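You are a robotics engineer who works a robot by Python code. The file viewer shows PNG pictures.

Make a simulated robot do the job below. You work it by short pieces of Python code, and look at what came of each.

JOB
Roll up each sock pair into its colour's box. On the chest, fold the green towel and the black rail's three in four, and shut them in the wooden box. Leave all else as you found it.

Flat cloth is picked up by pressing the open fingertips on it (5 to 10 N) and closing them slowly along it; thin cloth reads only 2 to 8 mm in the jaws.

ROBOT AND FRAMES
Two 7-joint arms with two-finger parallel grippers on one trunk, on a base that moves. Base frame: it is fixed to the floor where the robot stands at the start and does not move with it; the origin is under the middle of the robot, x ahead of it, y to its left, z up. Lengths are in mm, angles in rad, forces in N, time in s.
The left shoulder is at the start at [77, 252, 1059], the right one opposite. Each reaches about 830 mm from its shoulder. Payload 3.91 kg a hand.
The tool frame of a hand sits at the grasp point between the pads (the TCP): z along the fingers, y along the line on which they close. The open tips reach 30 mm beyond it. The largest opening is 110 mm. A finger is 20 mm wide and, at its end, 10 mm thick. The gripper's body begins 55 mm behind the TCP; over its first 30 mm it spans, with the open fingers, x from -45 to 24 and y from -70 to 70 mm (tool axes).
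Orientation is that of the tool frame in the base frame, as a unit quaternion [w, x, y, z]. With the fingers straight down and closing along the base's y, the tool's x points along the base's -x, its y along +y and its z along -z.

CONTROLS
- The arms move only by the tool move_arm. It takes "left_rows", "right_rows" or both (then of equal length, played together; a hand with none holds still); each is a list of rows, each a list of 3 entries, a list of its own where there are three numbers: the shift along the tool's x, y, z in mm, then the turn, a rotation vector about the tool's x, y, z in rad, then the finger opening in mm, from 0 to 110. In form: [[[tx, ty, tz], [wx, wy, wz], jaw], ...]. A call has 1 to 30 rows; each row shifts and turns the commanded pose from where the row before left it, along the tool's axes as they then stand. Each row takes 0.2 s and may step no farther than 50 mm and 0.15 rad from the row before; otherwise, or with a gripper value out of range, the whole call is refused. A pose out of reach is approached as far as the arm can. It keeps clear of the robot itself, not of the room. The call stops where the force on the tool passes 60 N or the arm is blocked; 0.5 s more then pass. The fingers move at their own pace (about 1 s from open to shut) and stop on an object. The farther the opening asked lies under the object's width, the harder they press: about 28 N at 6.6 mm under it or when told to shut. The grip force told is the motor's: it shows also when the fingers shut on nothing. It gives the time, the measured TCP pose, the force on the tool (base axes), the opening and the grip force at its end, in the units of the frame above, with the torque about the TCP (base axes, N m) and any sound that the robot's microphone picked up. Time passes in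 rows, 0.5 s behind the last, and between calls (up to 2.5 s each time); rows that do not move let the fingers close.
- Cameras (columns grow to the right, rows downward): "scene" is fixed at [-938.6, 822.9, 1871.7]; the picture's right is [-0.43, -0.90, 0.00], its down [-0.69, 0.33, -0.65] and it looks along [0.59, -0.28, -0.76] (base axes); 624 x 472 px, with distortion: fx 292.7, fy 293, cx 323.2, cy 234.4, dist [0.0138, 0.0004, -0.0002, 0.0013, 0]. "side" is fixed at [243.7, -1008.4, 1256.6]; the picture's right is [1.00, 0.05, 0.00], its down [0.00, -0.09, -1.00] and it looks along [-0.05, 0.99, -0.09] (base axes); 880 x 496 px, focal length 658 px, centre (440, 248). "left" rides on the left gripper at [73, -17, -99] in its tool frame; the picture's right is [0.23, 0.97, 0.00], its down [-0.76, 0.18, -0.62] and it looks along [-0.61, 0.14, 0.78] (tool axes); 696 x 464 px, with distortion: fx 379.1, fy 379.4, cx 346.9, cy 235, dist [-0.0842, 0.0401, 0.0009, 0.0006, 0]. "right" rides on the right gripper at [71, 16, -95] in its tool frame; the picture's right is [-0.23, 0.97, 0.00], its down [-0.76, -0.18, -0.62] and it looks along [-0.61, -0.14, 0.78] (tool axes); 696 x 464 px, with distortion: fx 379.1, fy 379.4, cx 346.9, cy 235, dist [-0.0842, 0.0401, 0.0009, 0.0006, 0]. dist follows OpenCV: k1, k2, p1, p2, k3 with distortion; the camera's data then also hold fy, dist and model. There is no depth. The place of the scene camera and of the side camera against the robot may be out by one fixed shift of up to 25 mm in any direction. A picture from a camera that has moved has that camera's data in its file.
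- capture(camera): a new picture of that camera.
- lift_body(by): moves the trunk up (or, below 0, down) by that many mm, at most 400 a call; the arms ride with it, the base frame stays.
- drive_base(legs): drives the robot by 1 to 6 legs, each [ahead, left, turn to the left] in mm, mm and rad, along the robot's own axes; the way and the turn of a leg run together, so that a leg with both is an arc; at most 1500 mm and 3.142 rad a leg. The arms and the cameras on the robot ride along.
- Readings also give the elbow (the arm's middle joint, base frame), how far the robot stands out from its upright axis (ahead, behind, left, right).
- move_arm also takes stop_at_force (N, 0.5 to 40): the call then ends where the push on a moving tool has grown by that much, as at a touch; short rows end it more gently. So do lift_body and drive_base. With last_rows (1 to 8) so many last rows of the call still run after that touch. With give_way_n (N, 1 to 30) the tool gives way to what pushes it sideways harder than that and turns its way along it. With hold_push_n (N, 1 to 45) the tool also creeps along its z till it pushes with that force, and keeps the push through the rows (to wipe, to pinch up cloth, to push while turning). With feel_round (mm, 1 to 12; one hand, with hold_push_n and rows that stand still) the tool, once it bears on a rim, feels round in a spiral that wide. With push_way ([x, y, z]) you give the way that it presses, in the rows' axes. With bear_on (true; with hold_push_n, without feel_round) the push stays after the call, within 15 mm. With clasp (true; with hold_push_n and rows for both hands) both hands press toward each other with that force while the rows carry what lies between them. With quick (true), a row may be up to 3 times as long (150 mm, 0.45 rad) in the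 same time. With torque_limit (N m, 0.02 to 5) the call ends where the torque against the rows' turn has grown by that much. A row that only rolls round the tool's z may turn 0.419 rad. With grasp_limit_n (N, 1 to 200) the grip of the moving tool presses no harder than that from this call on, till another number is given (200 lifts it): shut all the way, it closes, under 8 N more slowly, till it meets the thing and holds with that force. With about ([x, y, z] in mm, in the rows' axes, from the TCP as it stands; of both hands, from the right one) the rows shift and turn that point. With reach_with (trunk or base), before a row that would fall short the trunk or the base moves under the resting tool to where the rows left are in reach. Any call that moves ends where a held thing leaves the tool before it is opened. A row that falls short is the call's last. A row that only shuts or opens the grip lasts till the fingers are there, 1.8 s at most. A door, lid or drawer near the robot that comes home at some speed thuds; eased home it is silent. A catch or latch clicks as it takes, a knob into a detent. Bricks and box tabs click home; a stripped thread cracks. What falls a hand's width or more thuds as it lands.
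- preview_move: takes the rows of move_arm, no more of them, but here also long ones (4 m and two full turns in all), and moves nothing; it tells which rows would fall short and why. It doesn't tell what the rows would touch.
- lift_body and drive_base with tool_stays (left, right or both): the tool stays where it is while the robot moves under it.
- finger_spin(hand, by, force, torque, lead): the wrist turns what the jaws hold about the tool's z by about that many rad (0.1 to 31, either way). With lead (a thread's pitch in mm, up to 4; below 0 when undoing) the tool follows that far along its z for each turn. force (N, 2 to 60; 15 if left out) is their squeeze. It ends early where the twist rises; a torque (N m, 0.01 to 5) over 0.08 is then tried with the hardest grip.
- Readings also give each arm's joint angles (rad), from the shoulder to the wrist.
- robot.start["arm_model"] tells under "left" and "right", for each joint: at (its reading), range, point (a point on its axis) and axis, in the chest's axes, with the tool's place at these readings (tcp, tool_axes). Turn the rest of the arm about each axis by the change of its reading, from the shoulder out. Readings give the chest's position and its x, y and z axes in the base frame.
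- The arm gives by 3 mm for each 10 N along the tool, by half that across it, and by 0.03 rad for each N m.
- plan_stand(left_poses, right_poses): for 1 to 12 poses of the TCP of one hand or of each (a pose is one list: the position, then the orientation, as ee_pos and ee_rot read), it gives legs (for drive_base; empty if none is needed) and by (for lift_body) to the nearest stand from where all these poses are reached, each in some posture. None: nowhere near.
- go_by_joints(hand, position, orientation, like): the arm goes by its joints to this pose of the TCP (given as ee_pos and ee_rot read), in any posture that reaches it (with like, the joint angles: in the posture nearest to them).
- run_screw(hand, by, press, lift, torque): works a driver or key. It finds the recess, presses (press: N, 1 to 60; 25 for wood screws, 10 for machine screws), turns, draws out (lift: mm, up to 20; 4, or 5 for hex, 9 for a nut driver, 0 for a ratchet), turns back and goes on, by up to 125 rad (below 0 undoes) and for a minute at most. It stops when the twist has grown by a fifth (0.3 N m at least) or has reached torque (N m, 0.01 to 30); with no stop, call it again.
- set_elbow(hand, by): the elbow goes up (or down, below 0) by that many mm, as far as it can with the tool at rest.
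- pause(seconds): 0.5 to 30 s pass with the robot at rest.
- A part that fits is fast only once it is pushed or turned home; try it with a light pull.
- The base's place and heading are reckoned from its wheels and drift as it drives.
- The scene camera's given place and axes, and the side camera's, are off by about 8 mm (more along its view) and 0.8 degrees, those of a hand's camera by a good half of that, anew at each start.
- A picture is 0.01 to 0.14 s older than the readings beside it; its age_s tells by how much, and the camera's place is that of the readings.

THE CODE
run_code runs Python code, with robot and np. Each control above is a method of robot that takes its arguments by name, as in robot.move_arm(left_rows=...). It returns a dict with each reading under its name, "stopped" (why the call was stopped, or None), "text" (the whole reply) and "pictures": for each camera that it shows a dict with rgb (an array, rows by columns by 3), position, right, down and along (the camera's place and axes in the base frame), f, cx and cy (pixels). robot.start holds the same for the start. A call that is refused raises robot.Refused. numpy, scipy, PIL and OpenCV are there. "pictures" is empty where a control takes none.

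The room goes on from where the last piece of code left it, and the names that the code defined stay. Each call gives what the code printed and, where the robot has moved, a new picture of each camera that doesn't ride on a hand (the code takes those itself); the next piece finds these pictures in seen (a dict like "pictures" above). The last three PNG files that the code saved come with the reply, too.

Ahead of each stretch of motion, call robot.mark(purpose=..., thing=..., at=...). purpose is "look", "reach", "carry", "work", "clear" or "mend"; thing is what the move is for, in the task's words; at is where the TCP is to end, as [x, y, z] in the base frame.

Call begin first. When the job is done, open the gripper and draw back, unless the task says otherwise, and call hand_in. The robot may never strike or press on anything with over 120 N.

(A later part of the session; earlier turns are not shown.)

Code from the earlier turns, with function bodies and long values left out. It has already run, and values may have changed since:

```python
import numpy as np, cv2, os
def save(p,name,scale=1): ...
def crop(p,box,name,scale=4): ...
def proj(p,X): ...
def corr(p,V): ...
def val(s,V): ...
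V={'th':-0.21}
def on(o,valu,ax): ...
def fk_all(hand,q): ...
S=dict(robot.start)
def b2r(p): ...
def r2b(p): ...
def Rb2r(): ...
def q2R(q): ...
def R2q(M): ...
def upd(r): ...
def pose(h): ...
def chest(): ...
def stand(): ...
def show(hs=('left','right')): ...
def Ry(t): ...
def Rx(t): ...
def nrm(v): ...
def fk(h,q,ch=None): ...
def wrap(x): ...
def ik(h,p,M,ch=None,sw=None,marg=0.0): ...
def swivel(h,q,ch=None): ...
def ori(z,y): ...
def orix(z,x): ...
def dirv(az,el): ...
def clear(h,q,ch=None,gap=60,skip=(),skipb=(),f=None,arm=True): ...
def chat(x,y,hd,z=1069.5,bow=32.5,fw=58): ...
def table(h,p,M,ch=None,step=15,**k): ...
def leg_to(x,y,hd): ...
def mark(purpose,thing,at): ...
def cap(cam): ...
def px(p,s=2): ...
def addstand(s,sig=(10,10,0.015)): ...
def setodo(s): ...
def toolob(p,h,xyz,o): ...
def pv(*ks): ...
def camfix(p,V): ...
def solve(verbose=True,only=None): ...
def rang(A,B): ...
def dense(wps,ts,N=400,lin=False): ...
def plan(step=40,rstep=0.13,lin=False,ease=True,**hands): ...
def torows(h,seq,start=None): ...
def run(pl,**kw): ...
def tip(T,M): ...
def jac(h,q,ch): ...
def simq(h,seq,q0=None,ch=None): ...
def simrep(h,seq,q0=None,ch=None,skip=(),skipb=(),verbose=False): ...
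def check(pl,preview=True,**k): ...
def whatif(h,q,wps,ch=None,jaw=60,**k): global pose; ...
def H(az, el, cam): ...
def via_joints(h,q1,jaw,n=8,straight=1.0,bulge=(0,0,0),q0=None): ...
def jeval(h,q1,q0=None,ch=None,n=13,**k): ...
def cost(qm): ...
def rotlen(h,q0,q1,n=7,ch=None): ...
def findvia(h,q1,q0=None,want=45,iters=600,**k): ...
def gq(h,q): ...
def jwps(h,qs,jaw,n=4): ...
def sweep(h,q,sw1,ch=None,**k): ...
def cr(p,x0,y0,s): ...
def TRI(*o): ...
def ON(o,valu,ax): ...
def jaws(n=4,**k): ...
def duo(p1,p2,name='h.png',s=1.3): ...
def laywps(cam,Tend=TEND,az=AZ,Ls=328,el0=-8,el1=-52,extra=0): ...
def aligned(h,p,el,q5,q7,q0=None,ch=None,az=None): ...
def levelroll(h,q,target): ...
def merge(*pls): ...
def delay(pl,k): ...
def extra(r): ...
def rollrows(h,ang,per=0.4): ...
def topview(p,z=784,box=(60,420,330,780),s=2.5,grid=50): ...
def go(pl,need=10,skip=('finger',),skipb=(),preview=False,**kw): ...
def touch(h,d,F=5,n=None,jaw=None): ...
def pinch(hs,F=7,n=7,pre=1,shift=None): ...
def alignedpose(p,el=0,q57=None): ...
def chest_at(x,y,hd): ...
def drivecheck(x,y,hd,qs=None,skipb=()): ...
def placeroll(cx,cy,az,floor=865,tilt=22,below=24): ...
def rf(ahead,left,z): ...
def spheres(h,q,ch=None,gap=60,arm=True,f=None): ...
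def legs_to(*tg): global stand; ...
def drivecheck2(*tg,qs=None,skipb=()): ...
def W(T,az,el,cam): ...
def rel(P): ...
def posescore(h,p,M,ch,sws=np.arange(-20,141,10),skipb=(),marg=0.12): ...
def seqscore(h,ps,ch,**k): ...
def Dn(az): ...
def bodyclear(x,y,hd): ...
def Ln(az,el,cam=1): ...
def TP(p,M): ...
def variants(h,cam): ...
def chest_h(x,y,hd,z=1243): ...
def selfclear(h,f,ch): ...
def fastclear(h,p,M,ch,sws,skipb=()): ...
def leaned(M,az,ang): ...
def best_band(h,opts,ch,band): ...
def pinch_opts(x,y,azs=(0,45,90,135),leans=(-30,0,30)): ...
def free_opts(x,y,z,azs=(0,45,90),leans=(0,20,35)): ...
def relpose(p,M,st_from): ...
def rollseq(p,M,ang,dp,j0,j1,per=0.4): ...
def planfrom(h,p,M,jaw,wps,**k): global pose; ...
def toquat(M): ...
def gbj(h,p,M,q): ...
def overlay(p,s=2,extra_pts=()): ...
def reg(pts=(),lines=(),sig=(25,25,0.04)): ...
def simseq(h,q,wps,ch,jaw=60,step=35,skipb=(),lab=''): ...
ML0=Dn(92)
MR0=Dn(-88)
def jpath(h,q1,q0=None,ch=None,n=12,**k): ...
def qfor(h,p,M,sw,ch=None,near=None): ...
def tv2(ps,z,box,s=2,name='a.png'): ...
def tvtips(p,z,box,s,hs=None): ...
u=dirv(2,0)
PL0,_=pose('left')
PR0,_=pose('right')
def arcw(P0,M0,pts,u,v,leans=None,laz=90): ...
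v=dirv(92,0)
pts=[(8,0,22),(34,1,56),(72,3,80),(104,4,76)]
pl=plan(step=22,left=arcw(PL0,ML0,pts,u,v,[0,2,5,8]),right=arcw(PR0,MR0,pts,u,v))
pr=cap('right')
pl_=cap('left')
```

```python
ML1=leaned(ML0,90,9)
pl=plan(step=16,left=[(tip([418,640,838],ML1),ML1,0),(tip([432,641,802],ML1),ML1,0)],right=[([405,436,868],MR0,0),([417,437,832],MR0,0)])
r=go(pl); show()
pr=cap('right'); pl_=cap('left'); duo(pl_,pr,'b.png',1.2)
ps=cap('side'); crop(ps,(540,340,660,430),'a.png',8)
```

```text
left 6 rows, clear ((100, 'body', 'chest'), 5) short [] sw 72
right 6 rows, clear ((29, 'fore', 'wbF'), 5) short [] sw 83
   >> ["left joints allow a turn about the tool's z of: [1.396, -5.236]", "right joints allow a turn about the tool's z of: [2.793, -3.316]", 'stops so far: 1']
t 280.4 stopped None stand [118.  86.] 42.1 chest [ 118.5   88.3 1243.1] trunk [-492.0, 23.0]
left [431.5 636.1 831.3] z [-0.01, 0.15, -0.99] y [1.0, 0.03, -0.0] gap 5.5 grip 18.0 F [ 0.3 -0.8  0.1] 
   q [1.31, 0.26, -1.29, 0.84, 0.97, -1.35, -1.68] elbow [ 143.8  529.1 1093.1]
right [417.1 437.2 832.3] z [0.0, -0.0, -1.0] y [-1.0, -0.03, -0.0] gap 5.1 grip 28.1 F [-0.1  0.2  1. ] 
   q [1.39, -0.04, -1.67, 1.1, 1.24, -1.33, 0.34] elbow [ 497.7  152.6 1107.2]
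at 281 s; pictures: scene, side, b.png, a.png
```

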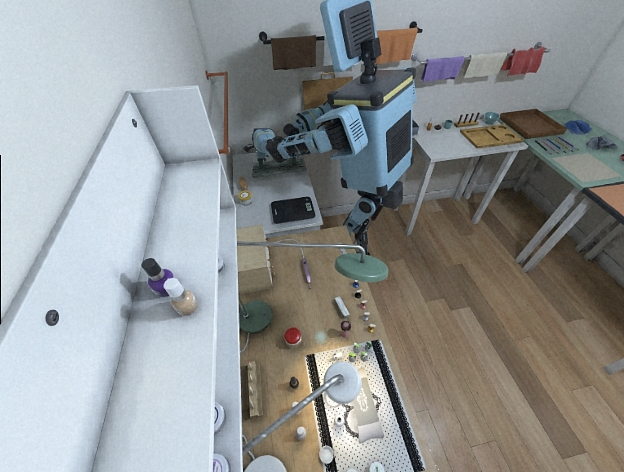

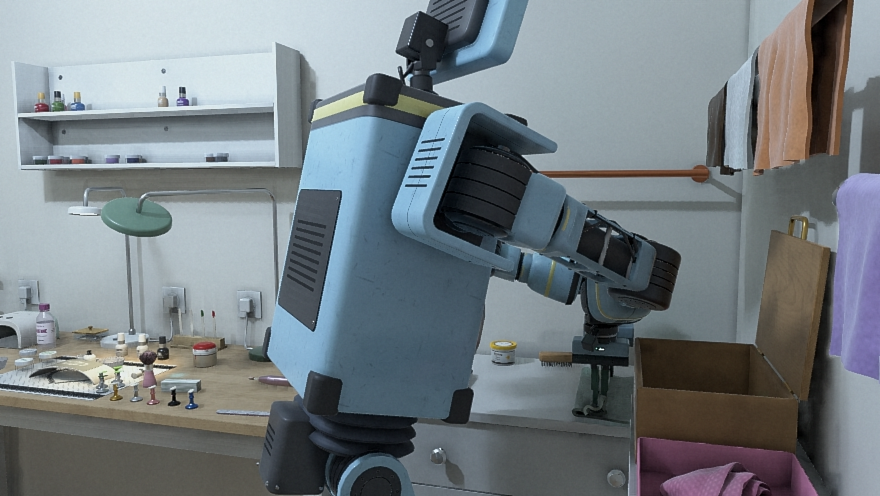

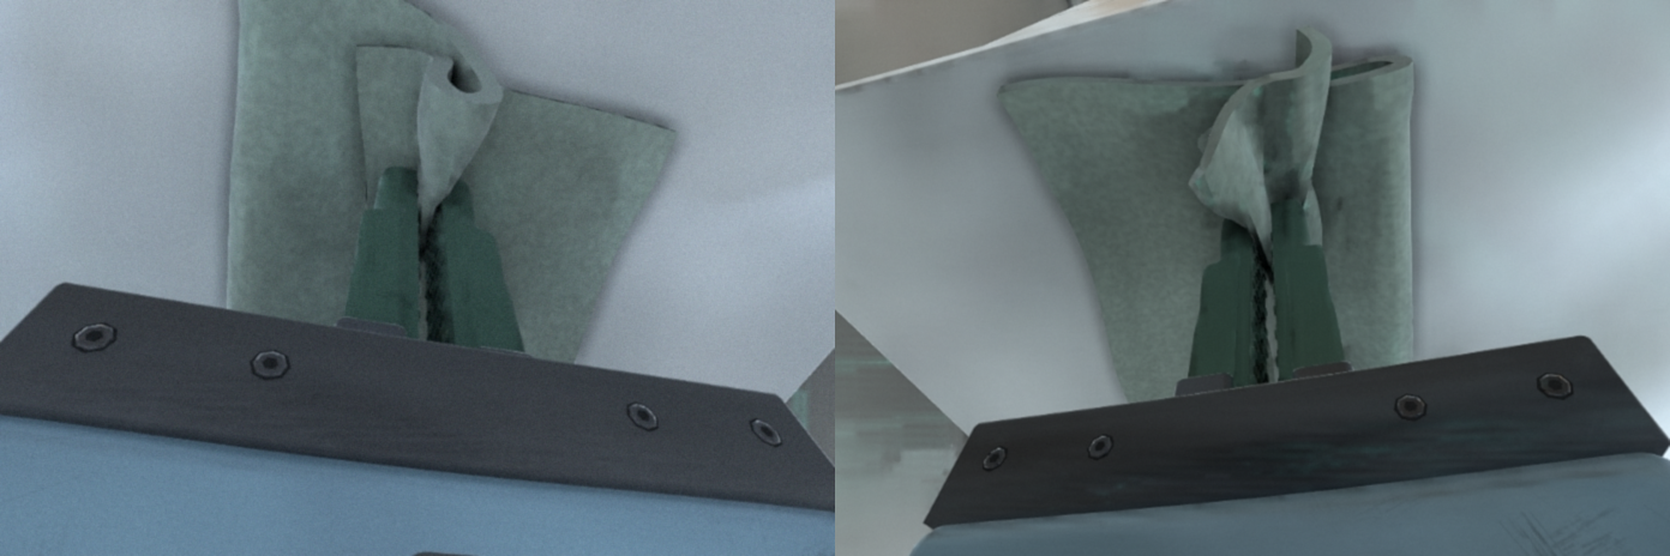

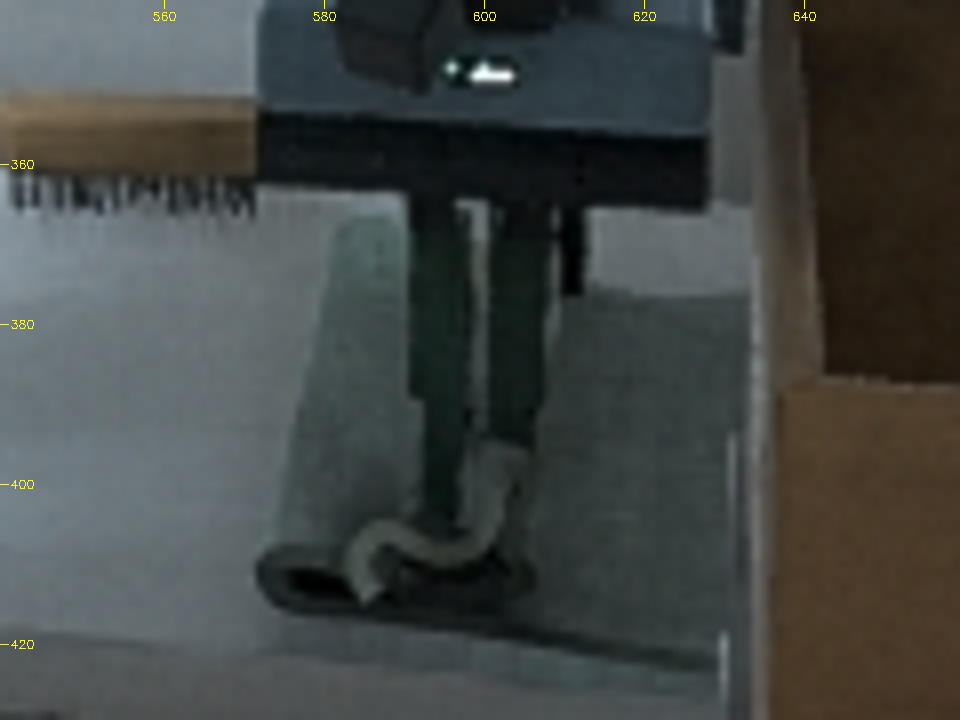

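```python
def combpose(M0,T,uaz,lean,jaw):
    """pose whose rear fingertip has its lowest edge at T"""
    M=leaned(M0,uaz,lean); u_=dirv(uaz,0); y=M[:,1]*np.sign(M[:,1]@u_)
    return (np.array(T,float)-30*M[:,2]+y*(jaw/2+6),M,jaw)
def rear(h,uaz):
    p,M=pose(h); y=M[:,1]*np.sign(M[:,1]@dirv(uaz,0)); return p+30*M[:,2]-y*(S[h+'_finger_gap']/2+6)
TL,TR=rear('left',2),rear('right',2); print(TL,TR)
TL[2]=800; TR[2]=798.5
st=[(0,2,20),(6,7,40),(16,13,55),(28,18,62)]
pl={'left':[combpose(ML1,TL+u*d,2,l,j) for d,l,j in st],'right':[combpose(MR0,TR+u*d,2,l,j) for d,l,j in st]}
r=go(pl); show()
pr=cap('right'); pl_=cap('left'); duo(pl_,pr,'b.png',1.2)
ps=cap('side'); crop(ps,(540,340,660,430),'a.png',8)
```

```text
[422.6 640.4 801.7] [408.7 436.9 802.3]
left 4 rows, clear ((88, 'body', 'chest'), 3) short [] sw 68
right 4 rows, clear ((27, 'fore', 'wbF'), 0) short [] sw 90
   >> ["left joints allow a turn about the tool's z of: [1.396, -5.236]", "right joints allow a turn about the tool's z of: [2.967, -3.491]", 'stops so far: 1']
t 281.8 stopped None stand [118.  86.] 42.1 chest [ 118.3   88.3 1243.4] trunk [-492.0, 23.0]
left [476.7 637.6 839.6] z [0.31, 0.17, -0.94] y [0.95, 0.03, 0.32] gap 62.4 grip 0.0 F [-0.1 -0.  -0.1] 
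   q [1.26, 0.3, -1.22, 0.94, 0.92, -1.08, -1.62] elbow [ 125.2  533.4 1081.9]
right [463.1 438.9 837.8] z [0.3, 0.01, -0.95] y [-0.95, -0.03, -0.3] gap 62.0 grip 0.2 F [ 0.3 -0.   0.6] 
   q [1.46, -0.06, -1.81, 1.12, 1.06, -1.36, 0.47] elbow [ 497.5  160.9 1125. ]
at 282 s; pictures: scene, side, b.png, a.png
```

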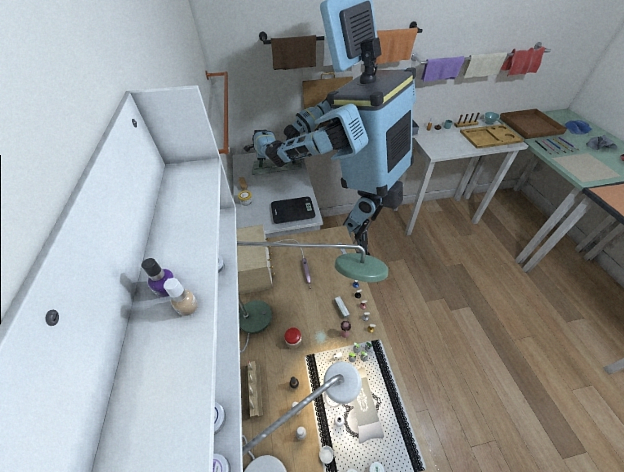

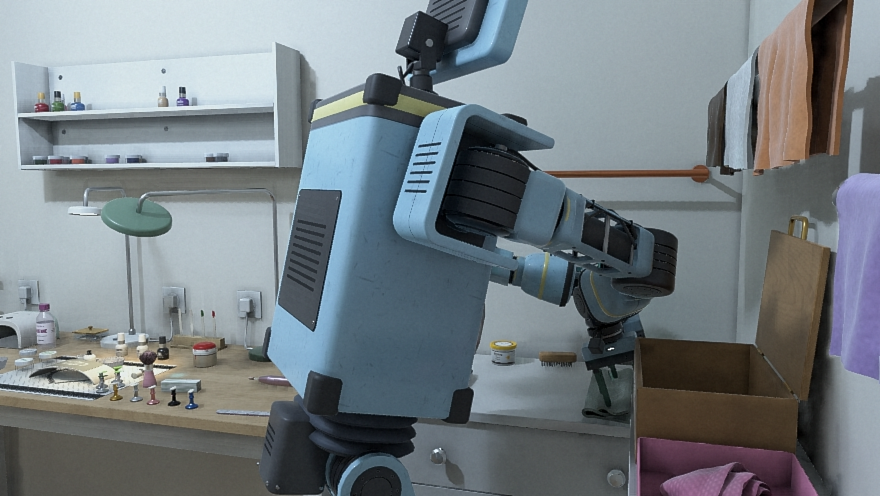

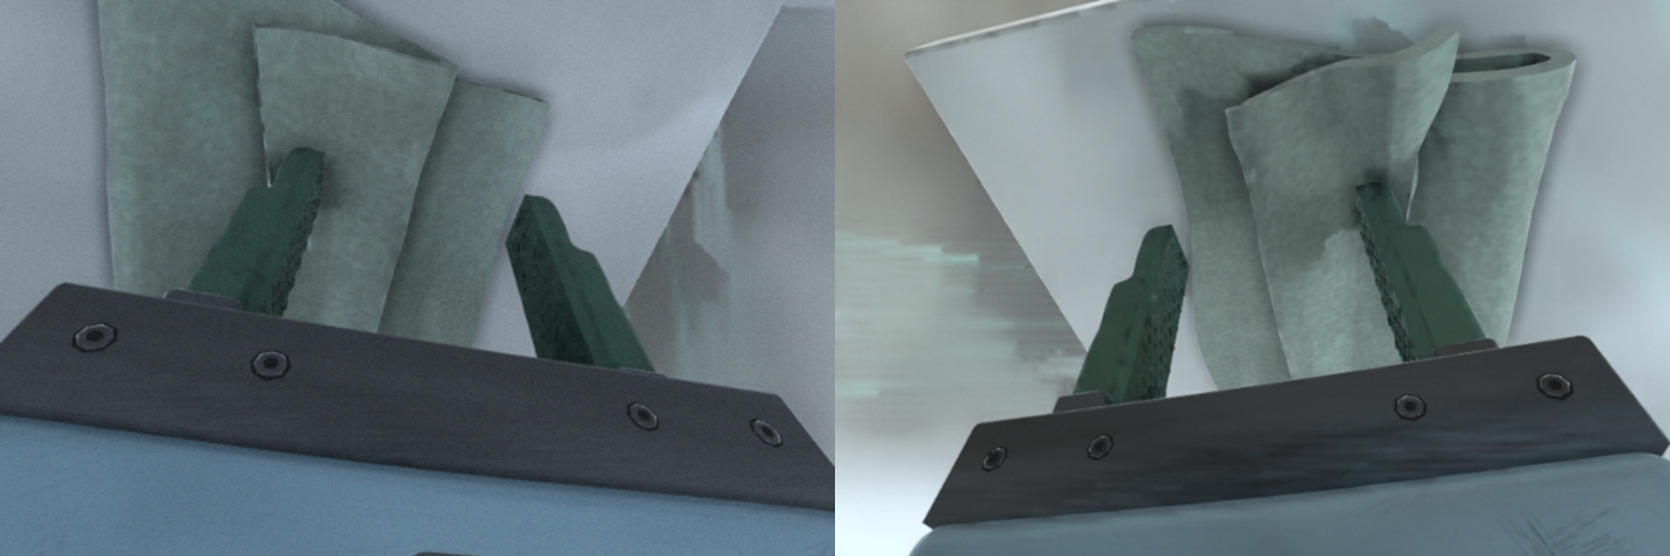

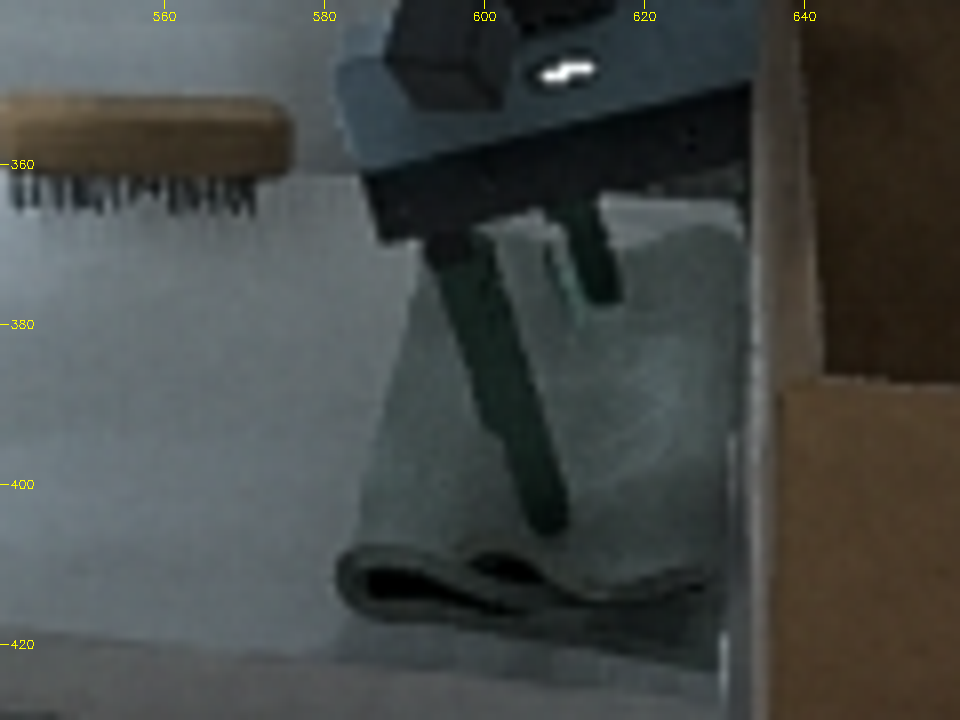

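```python
save(np.hstack([tvtips(pl_,795,(340,580,520,720),3.3),tvtips(pr,795,(340,580,340,540),3.3)]),'a.png')
save(pr,'b.png',2); save(pl_,'c.png',2)
```

```text
at 282 s; pictures: a.png, b.png, c.png
```

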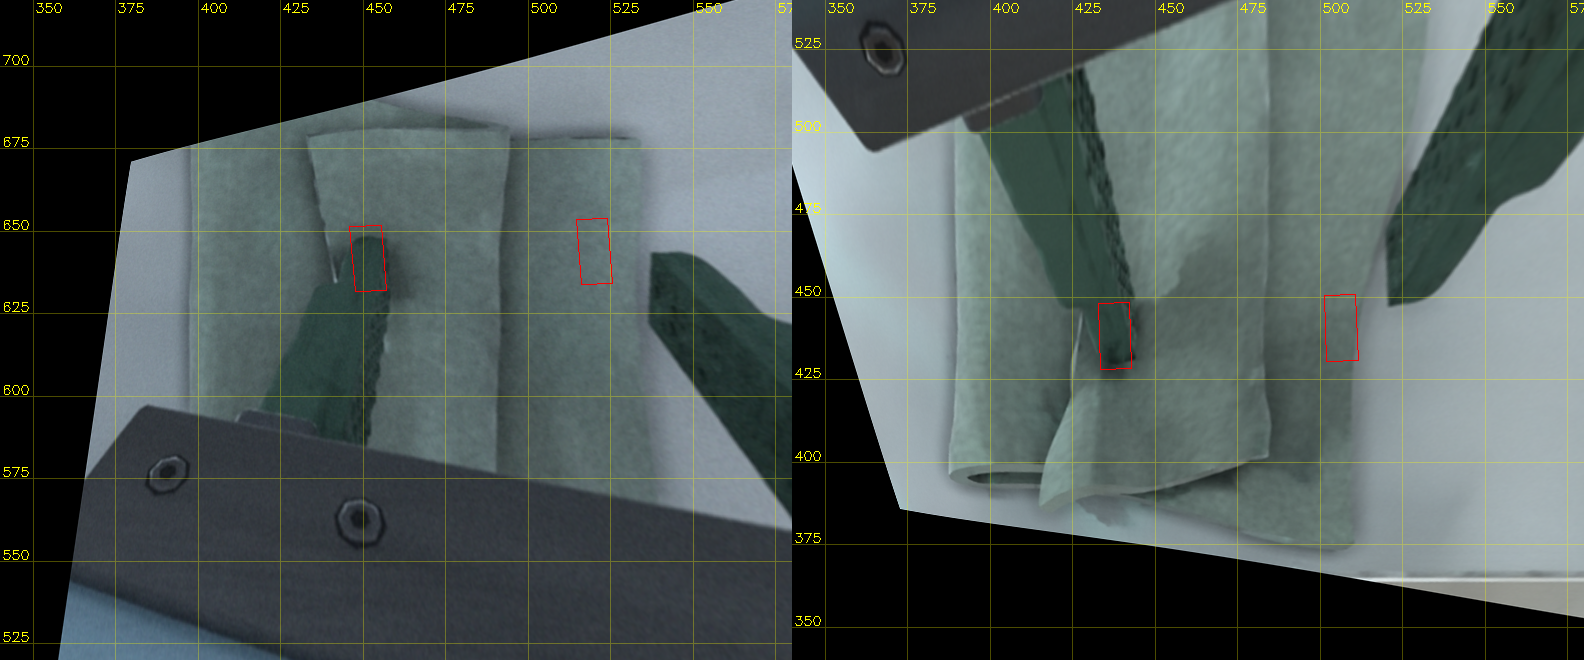

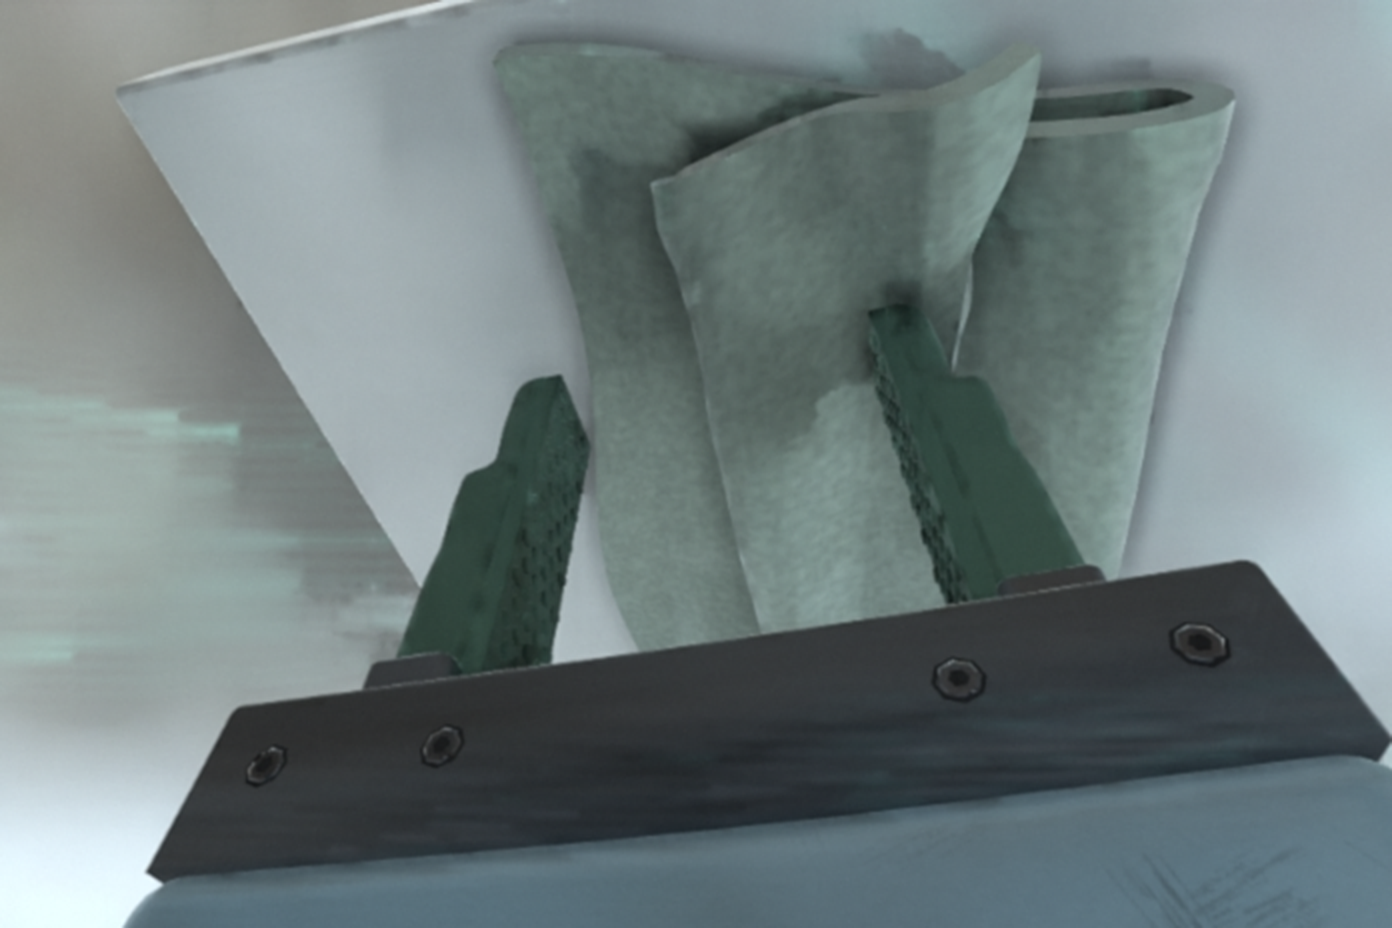

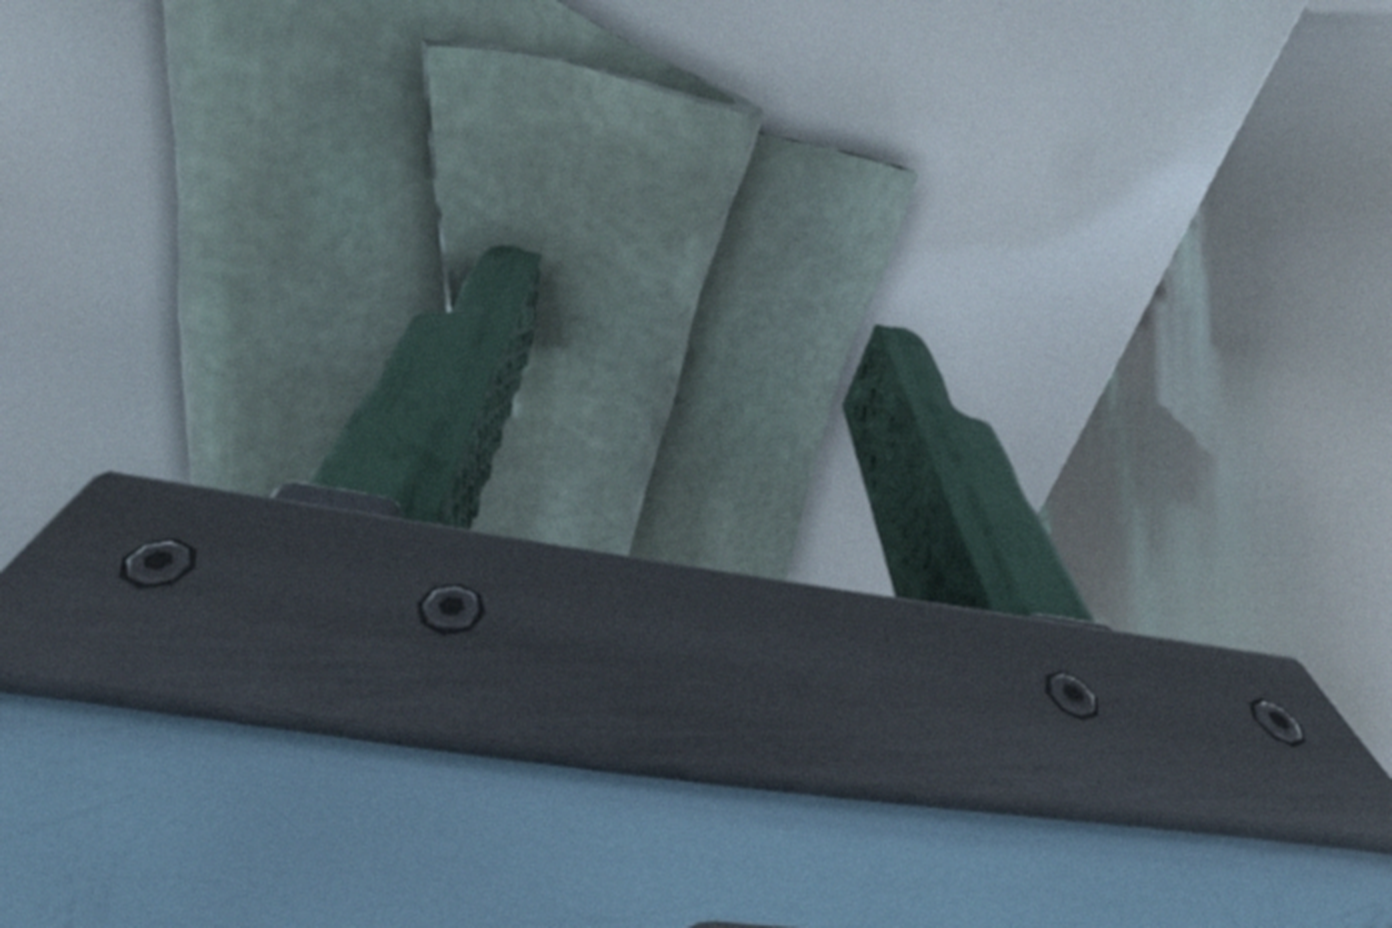

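```python
mark('mend','green towel',[455,438,823])
def twotip(M0,A,B,uaz):
    """pose with the rear fingertip centre at A and the front one at B (both in the plane along uaz)"""
    d=np.array(B,float)-A; l=np.degrees(np.arctan2(d[2],np.linalg.norm(d[:2]))); M=leaned(M0,uaz,l)
    return ((np.array(A,float)+B)/2-30*M[:,2],M,float(np.linalg.norm(d)-10))
AR=np.array([438,438,798.8]); BR_=np.array([498,440,788.3]); AL=np.array([451,641.5,800.]); BL_=np.array([515,643.5,789.5])
seqR=[twotip(MR0,AR,BR_+[3,0,dz],2) for dz in(22,12,4)]+[twotip(MR0,AR,BR_,2)]
seqL=[twotip(ML1,AL,BL_+[2,0,dz],2) for dz in(22,12,4)]+[twotip(ML1,AL,BL_,2)]
check({'left':seqL,'right':seqR},preview=False,skip=('finger',),verbose=True)
```

```text
left rows 4 short [2, 3] maxjump 0.54 jmargin 0.15 minclear ((92, 'body', 'chest'), 3) q_end [1.39, -0.06, -1.33, 0.31, 0.97, -1.35, -1.86] sw 71
   0 [1.31, 0.18, -1.24, 0.73, 0.95, -1.17, -1.71] 68 (93, 'body', 'chest')
   1 [1.41, -0.09, -1.24, 0.19, 1.0, -1.17, -1.95] 10 (98, 'body', 'chest')
   2 [1.39, -0.05, -1.3, 0.31, 0.97, -1.3, -1.87] 70 (95, 'body', 'chest')
   3 [1.39, -0.06, -1.33, 0.31, 0.97, -1.35, -1.86] 71 (92, 'body', 'chest')
right rows 4 short [] maxjump 0.15 jmargin 0.36 minclear ((11, 'fore', 'wbF'), 3) q_end [1.37, -0.02, -1.58, 0.85, 1.43, -1.29, -0.0] sw 80
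   0 [1.44, -0.04, -1.75, 1.08, 1.15, -1.33, 0.37] 88 (29, 'fore', 'wbL')
   1 [1.41, -0.01, -1.68, 1.0, 1.27, -1.29, 0.21] 85 (21, 'fore', 'wbL')
   2 [1.39, -0.01, -1.62, 0.91, 1.37, -1.29, 0.08] 82 (15, 'fore', 'wbL')
   3 [1.37, -0.02, -1.58, 0.85, 1.43, -1.29, -0.0] 80 (11, 'fore', 'wbF')
at 282 s; pictures: none, as the robot has not moved
```

```python
r=go({'right':seqR},need=8); show(['right']); print(S['right_ft_torque'])
pr=cap('right'); save(pr,'b.png',1.5); save(tvtips(pr,795,(340,580,340,540),3.3),'a.png')
```

```text
right 4 rows, clear ((11, 'fore', 'wbF'), 3) short [] sw 80
Traceback (most recent call last):
  File "code134", line 1, in <module>
    r=go({'right':seqR},need=8); show(['right']); print(S['right_ft_torque'])
  File "code47", line 9, in go
    return run(pl,**kw)
  File "code12", line 62, in run
    r=upd(robot.move_arm(**{h+'_rows':torows(h,s[i:i+m]) for h,s in pl.items()},**kw))
          ~~~~~~~~~~~~~~^^^^^^^^^^^^^^^^^^^^^^^^^^^^^^^^^^^^^^^^^^^^^^^^^^^^^^^^^^^^^
Refused: row 2 steps farther than a row can; nothing moved
at 282 s; pictures: scene, side
```

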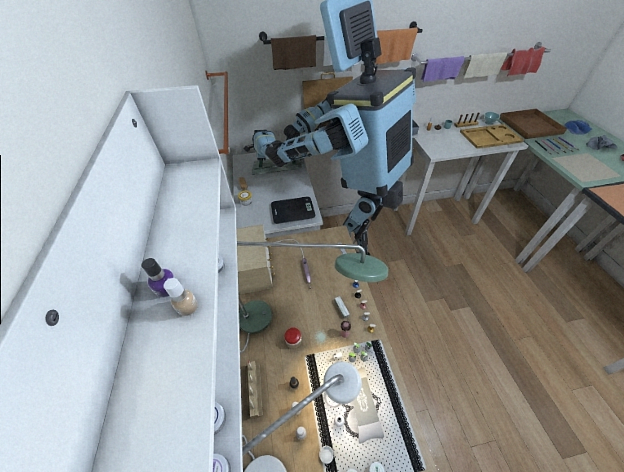

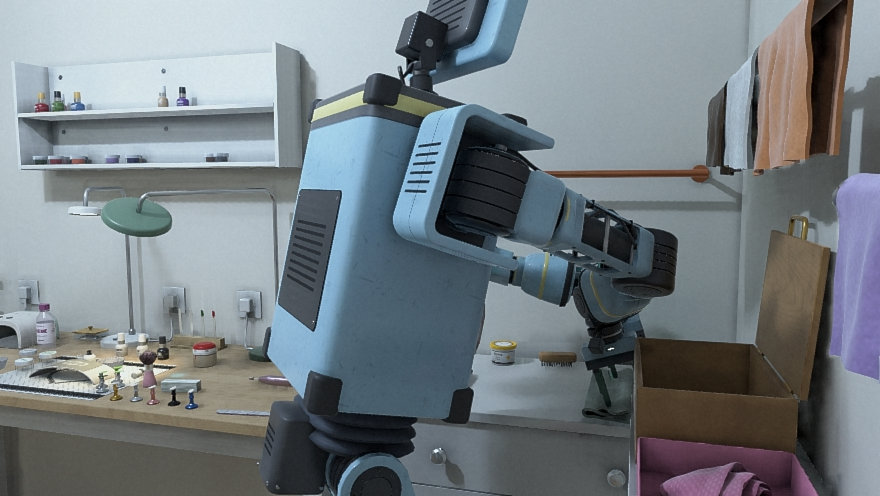

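```python
seqR=[twotip(MR0,AR,BR_+[dx,0,dz],2) for dx,dz in((4,25),(3,17),(2,9.5),(1,3.5),(0,0))]
r=go({'right':seqR},need=8); show(['right']); print(S['right_ft_torque'])
pr=cap('right'); save(pr,'b.png',1.5); save(tvtips(pr,795,(340,580,340,540),3.3),'a.png')
```

```text
right 5 rows, clear ((11, 'fore', 'wbF'), 4) short [] sw 80
   >> ["right joints allow a turn about the tool's z of: [2.967, -2.967]", 'stops so far: 1']
t 283.2 stopped None stand [118.  86.] 42.1 chest [ 118.3   88.2 1243.4] trunk [-492.0, 23.0]
right [472.9 438.9 823.2] z [-0.17, -0.01, -0.99] y [-0.98, -0.04, 0.17] gap 50.7 grip 0.1 F [ 0.5 -0.9  0.7] 
   q [1.36, -0.02, -1.57, 0.85, 1.41, -1.3, -0.0] elbow [ 501.3  145.3 1100.9]
[0.13, 0.01, 0.0]
at 283 s; pictures: scene, side, b.png, a.png
```

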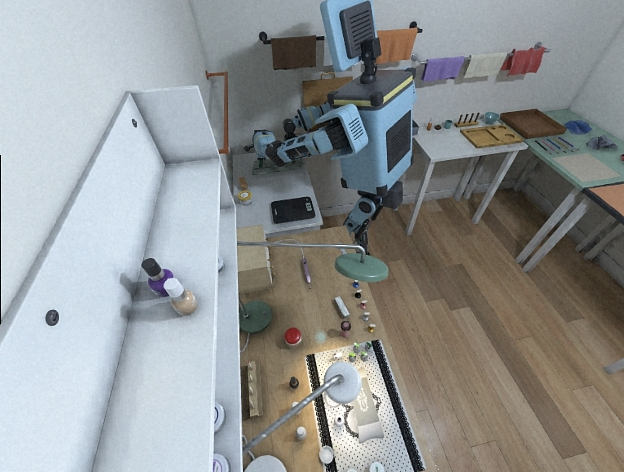

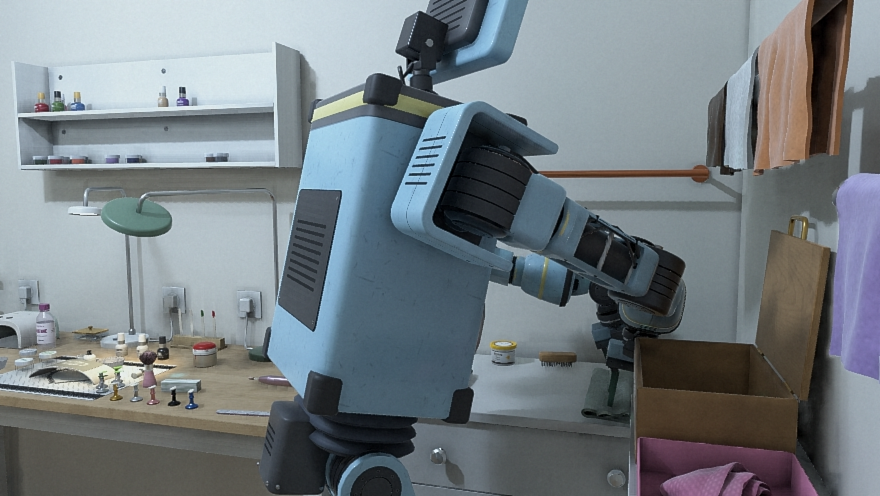

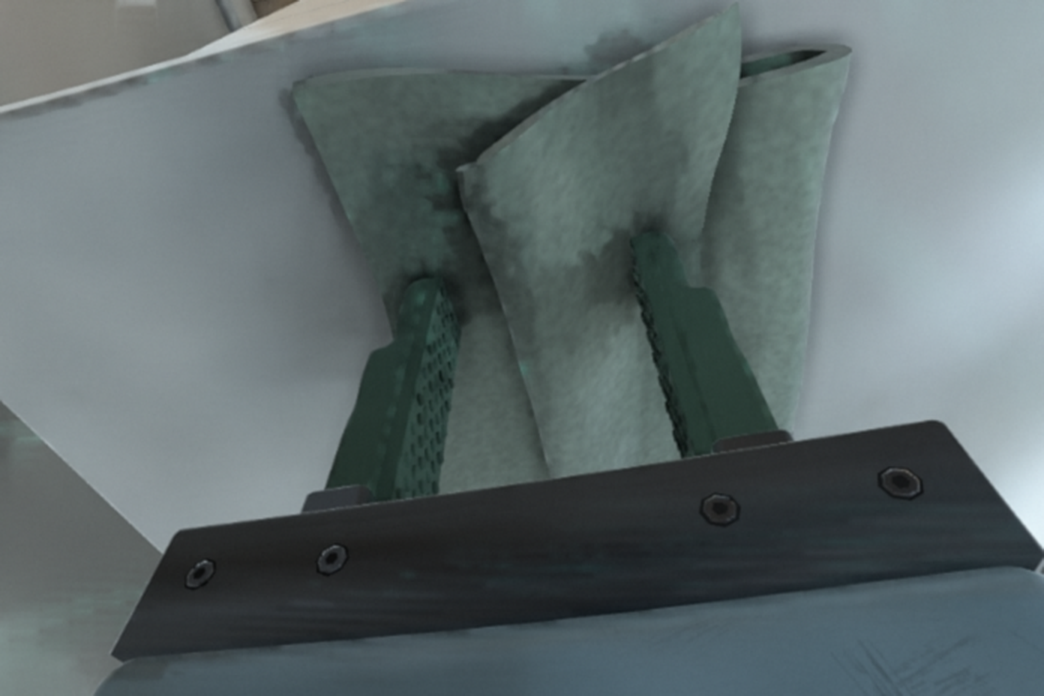

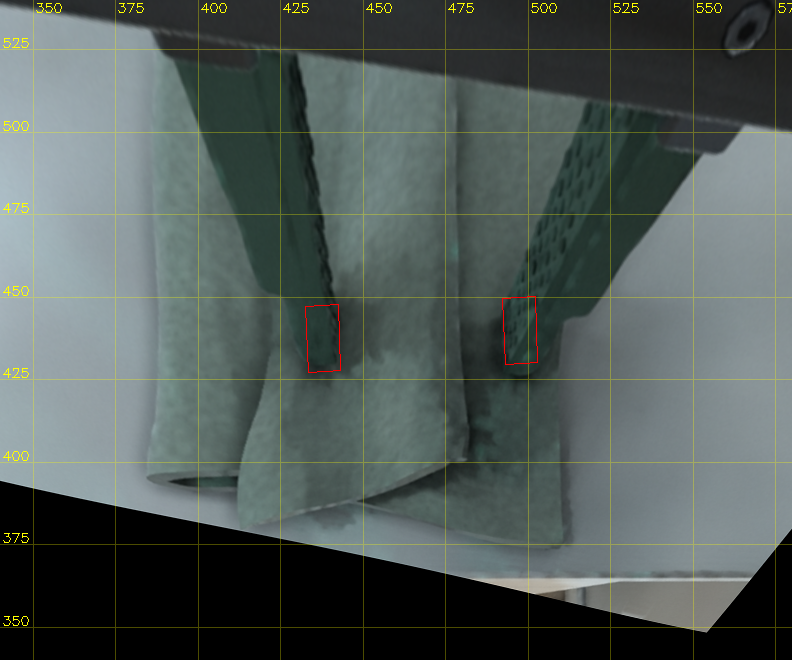

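```python
B2=BR_+[0,0,-2.6]; A2=AR+[0,0,-1.8]
seq=[twotip(MR0,A2,B2,2)]+[twotip(MR0,A2-u*d,B2,2) for d in(5,11,18,25)]
r=go({'right':seq},need=8); show(['right']); print(S['right_ft_torque'])
pr=cap('right'); pl_=cap('left'); save(pr,'b.png',1.5); save(np.hstack([tvtips(pl_,795,(340,580,520,720),3.3),tvtips(pr,795,(340,580,340,540),3.3)]),'a.png')
```

```text
right 5 rows, clear ((8, 'fore', 'wbL'), 0) short [] sw 80
   >> ["right joints allow a turn about the tool's z of: [2.967, -2.967]", 'stops so far: 1']
t 284.5 stopped None stand [118.  86.] 42.1 chest [ 118.3   88.2 1243.4] trunk [-492.0, 23.0]
right [459.8 439.5 821.9] z [-0.13, -0.01, -0.99] y [-0.99, -0.03, 0.13] gap 75.7 grip 0.1 F [ 1.3 -0.4  4.3] 
   q [1.36, -0.02, -1.59, 0.91, 1.36, -1.3, 0.09] elbow [ 500.1  146.1 1101. ]
[0.01, -0.15, 0.01]
at 285 s; pictures: scene, side, b.png, a.png
```

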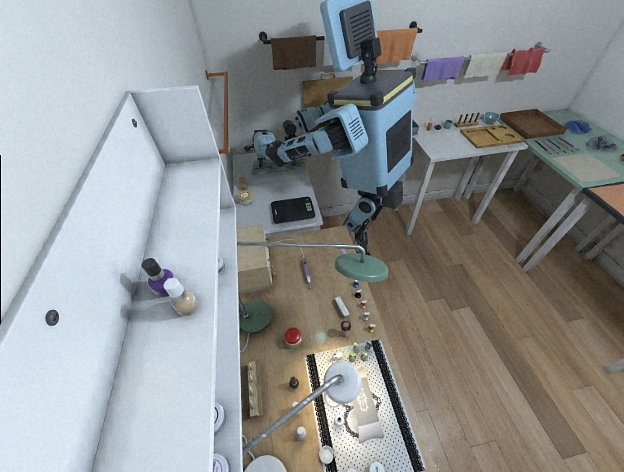

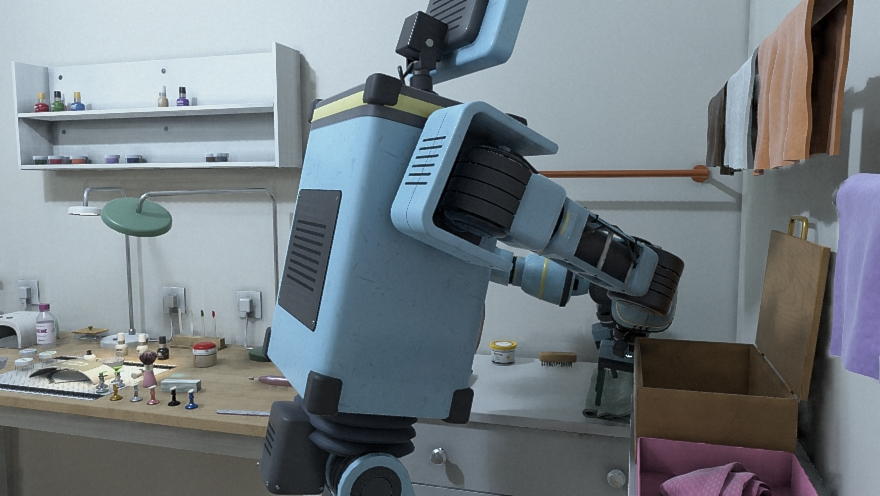

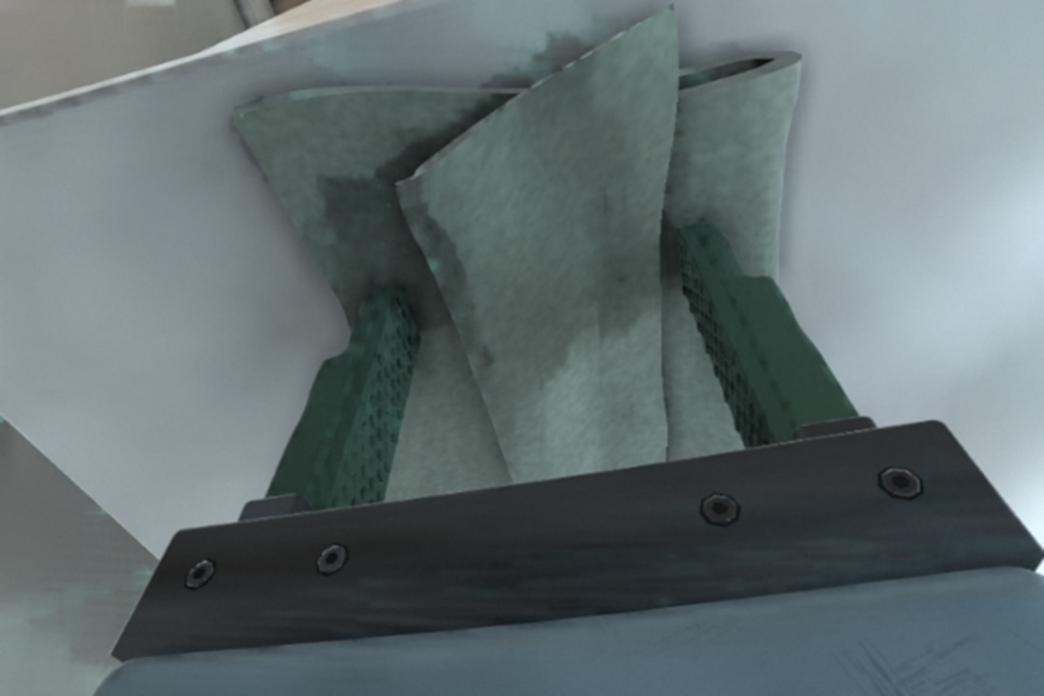

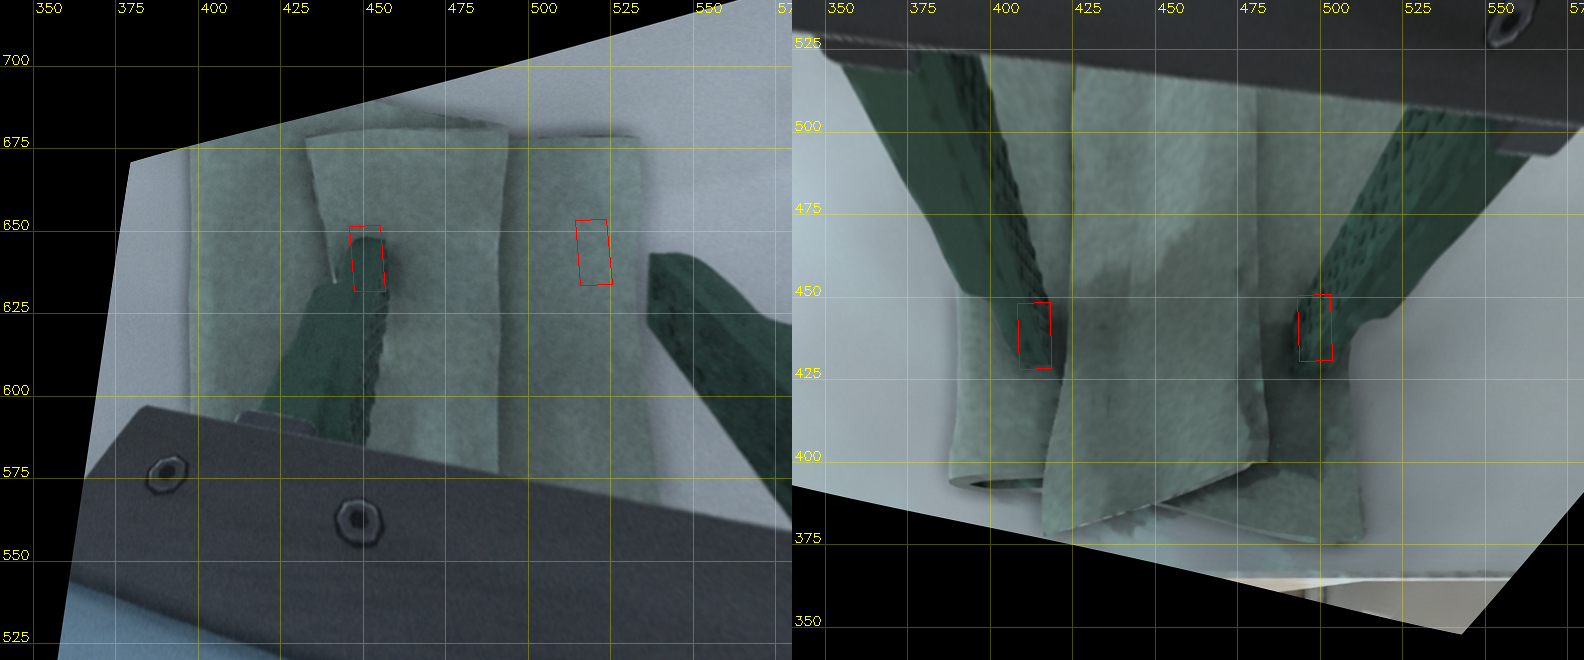

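```python
ims=[cap('side') for i in range(4)]; ps=dict(ims[0]); ps['rgb']=np.mean([p['rgb'] for p in ims],0).astype('u1')
def enh(im,lo=1,hi=99.5):
    im=im.astype(float); a_,b_=np.percentile(im,[lo,hi]); return (np.clip((im-a_)/(b_-a_),0,1)**0.8*255).astype('u1')
save(enh(ps['rgb'][385:428,575:640]),'a.png',16)
save(enh(pr['rgb'][0:260,140:560]),'b.png',3.2)
print(proj(corr(ps,V),[[388,392,784],[388,392,800],[416,379,797],[483,400,797]]))
```

```text
[[581.4 416. ]
 [581.5 408.3]
 [595.4 413.2]
 [630.7 412.8]]
at 285 s; pictures: a.png, b.png
```

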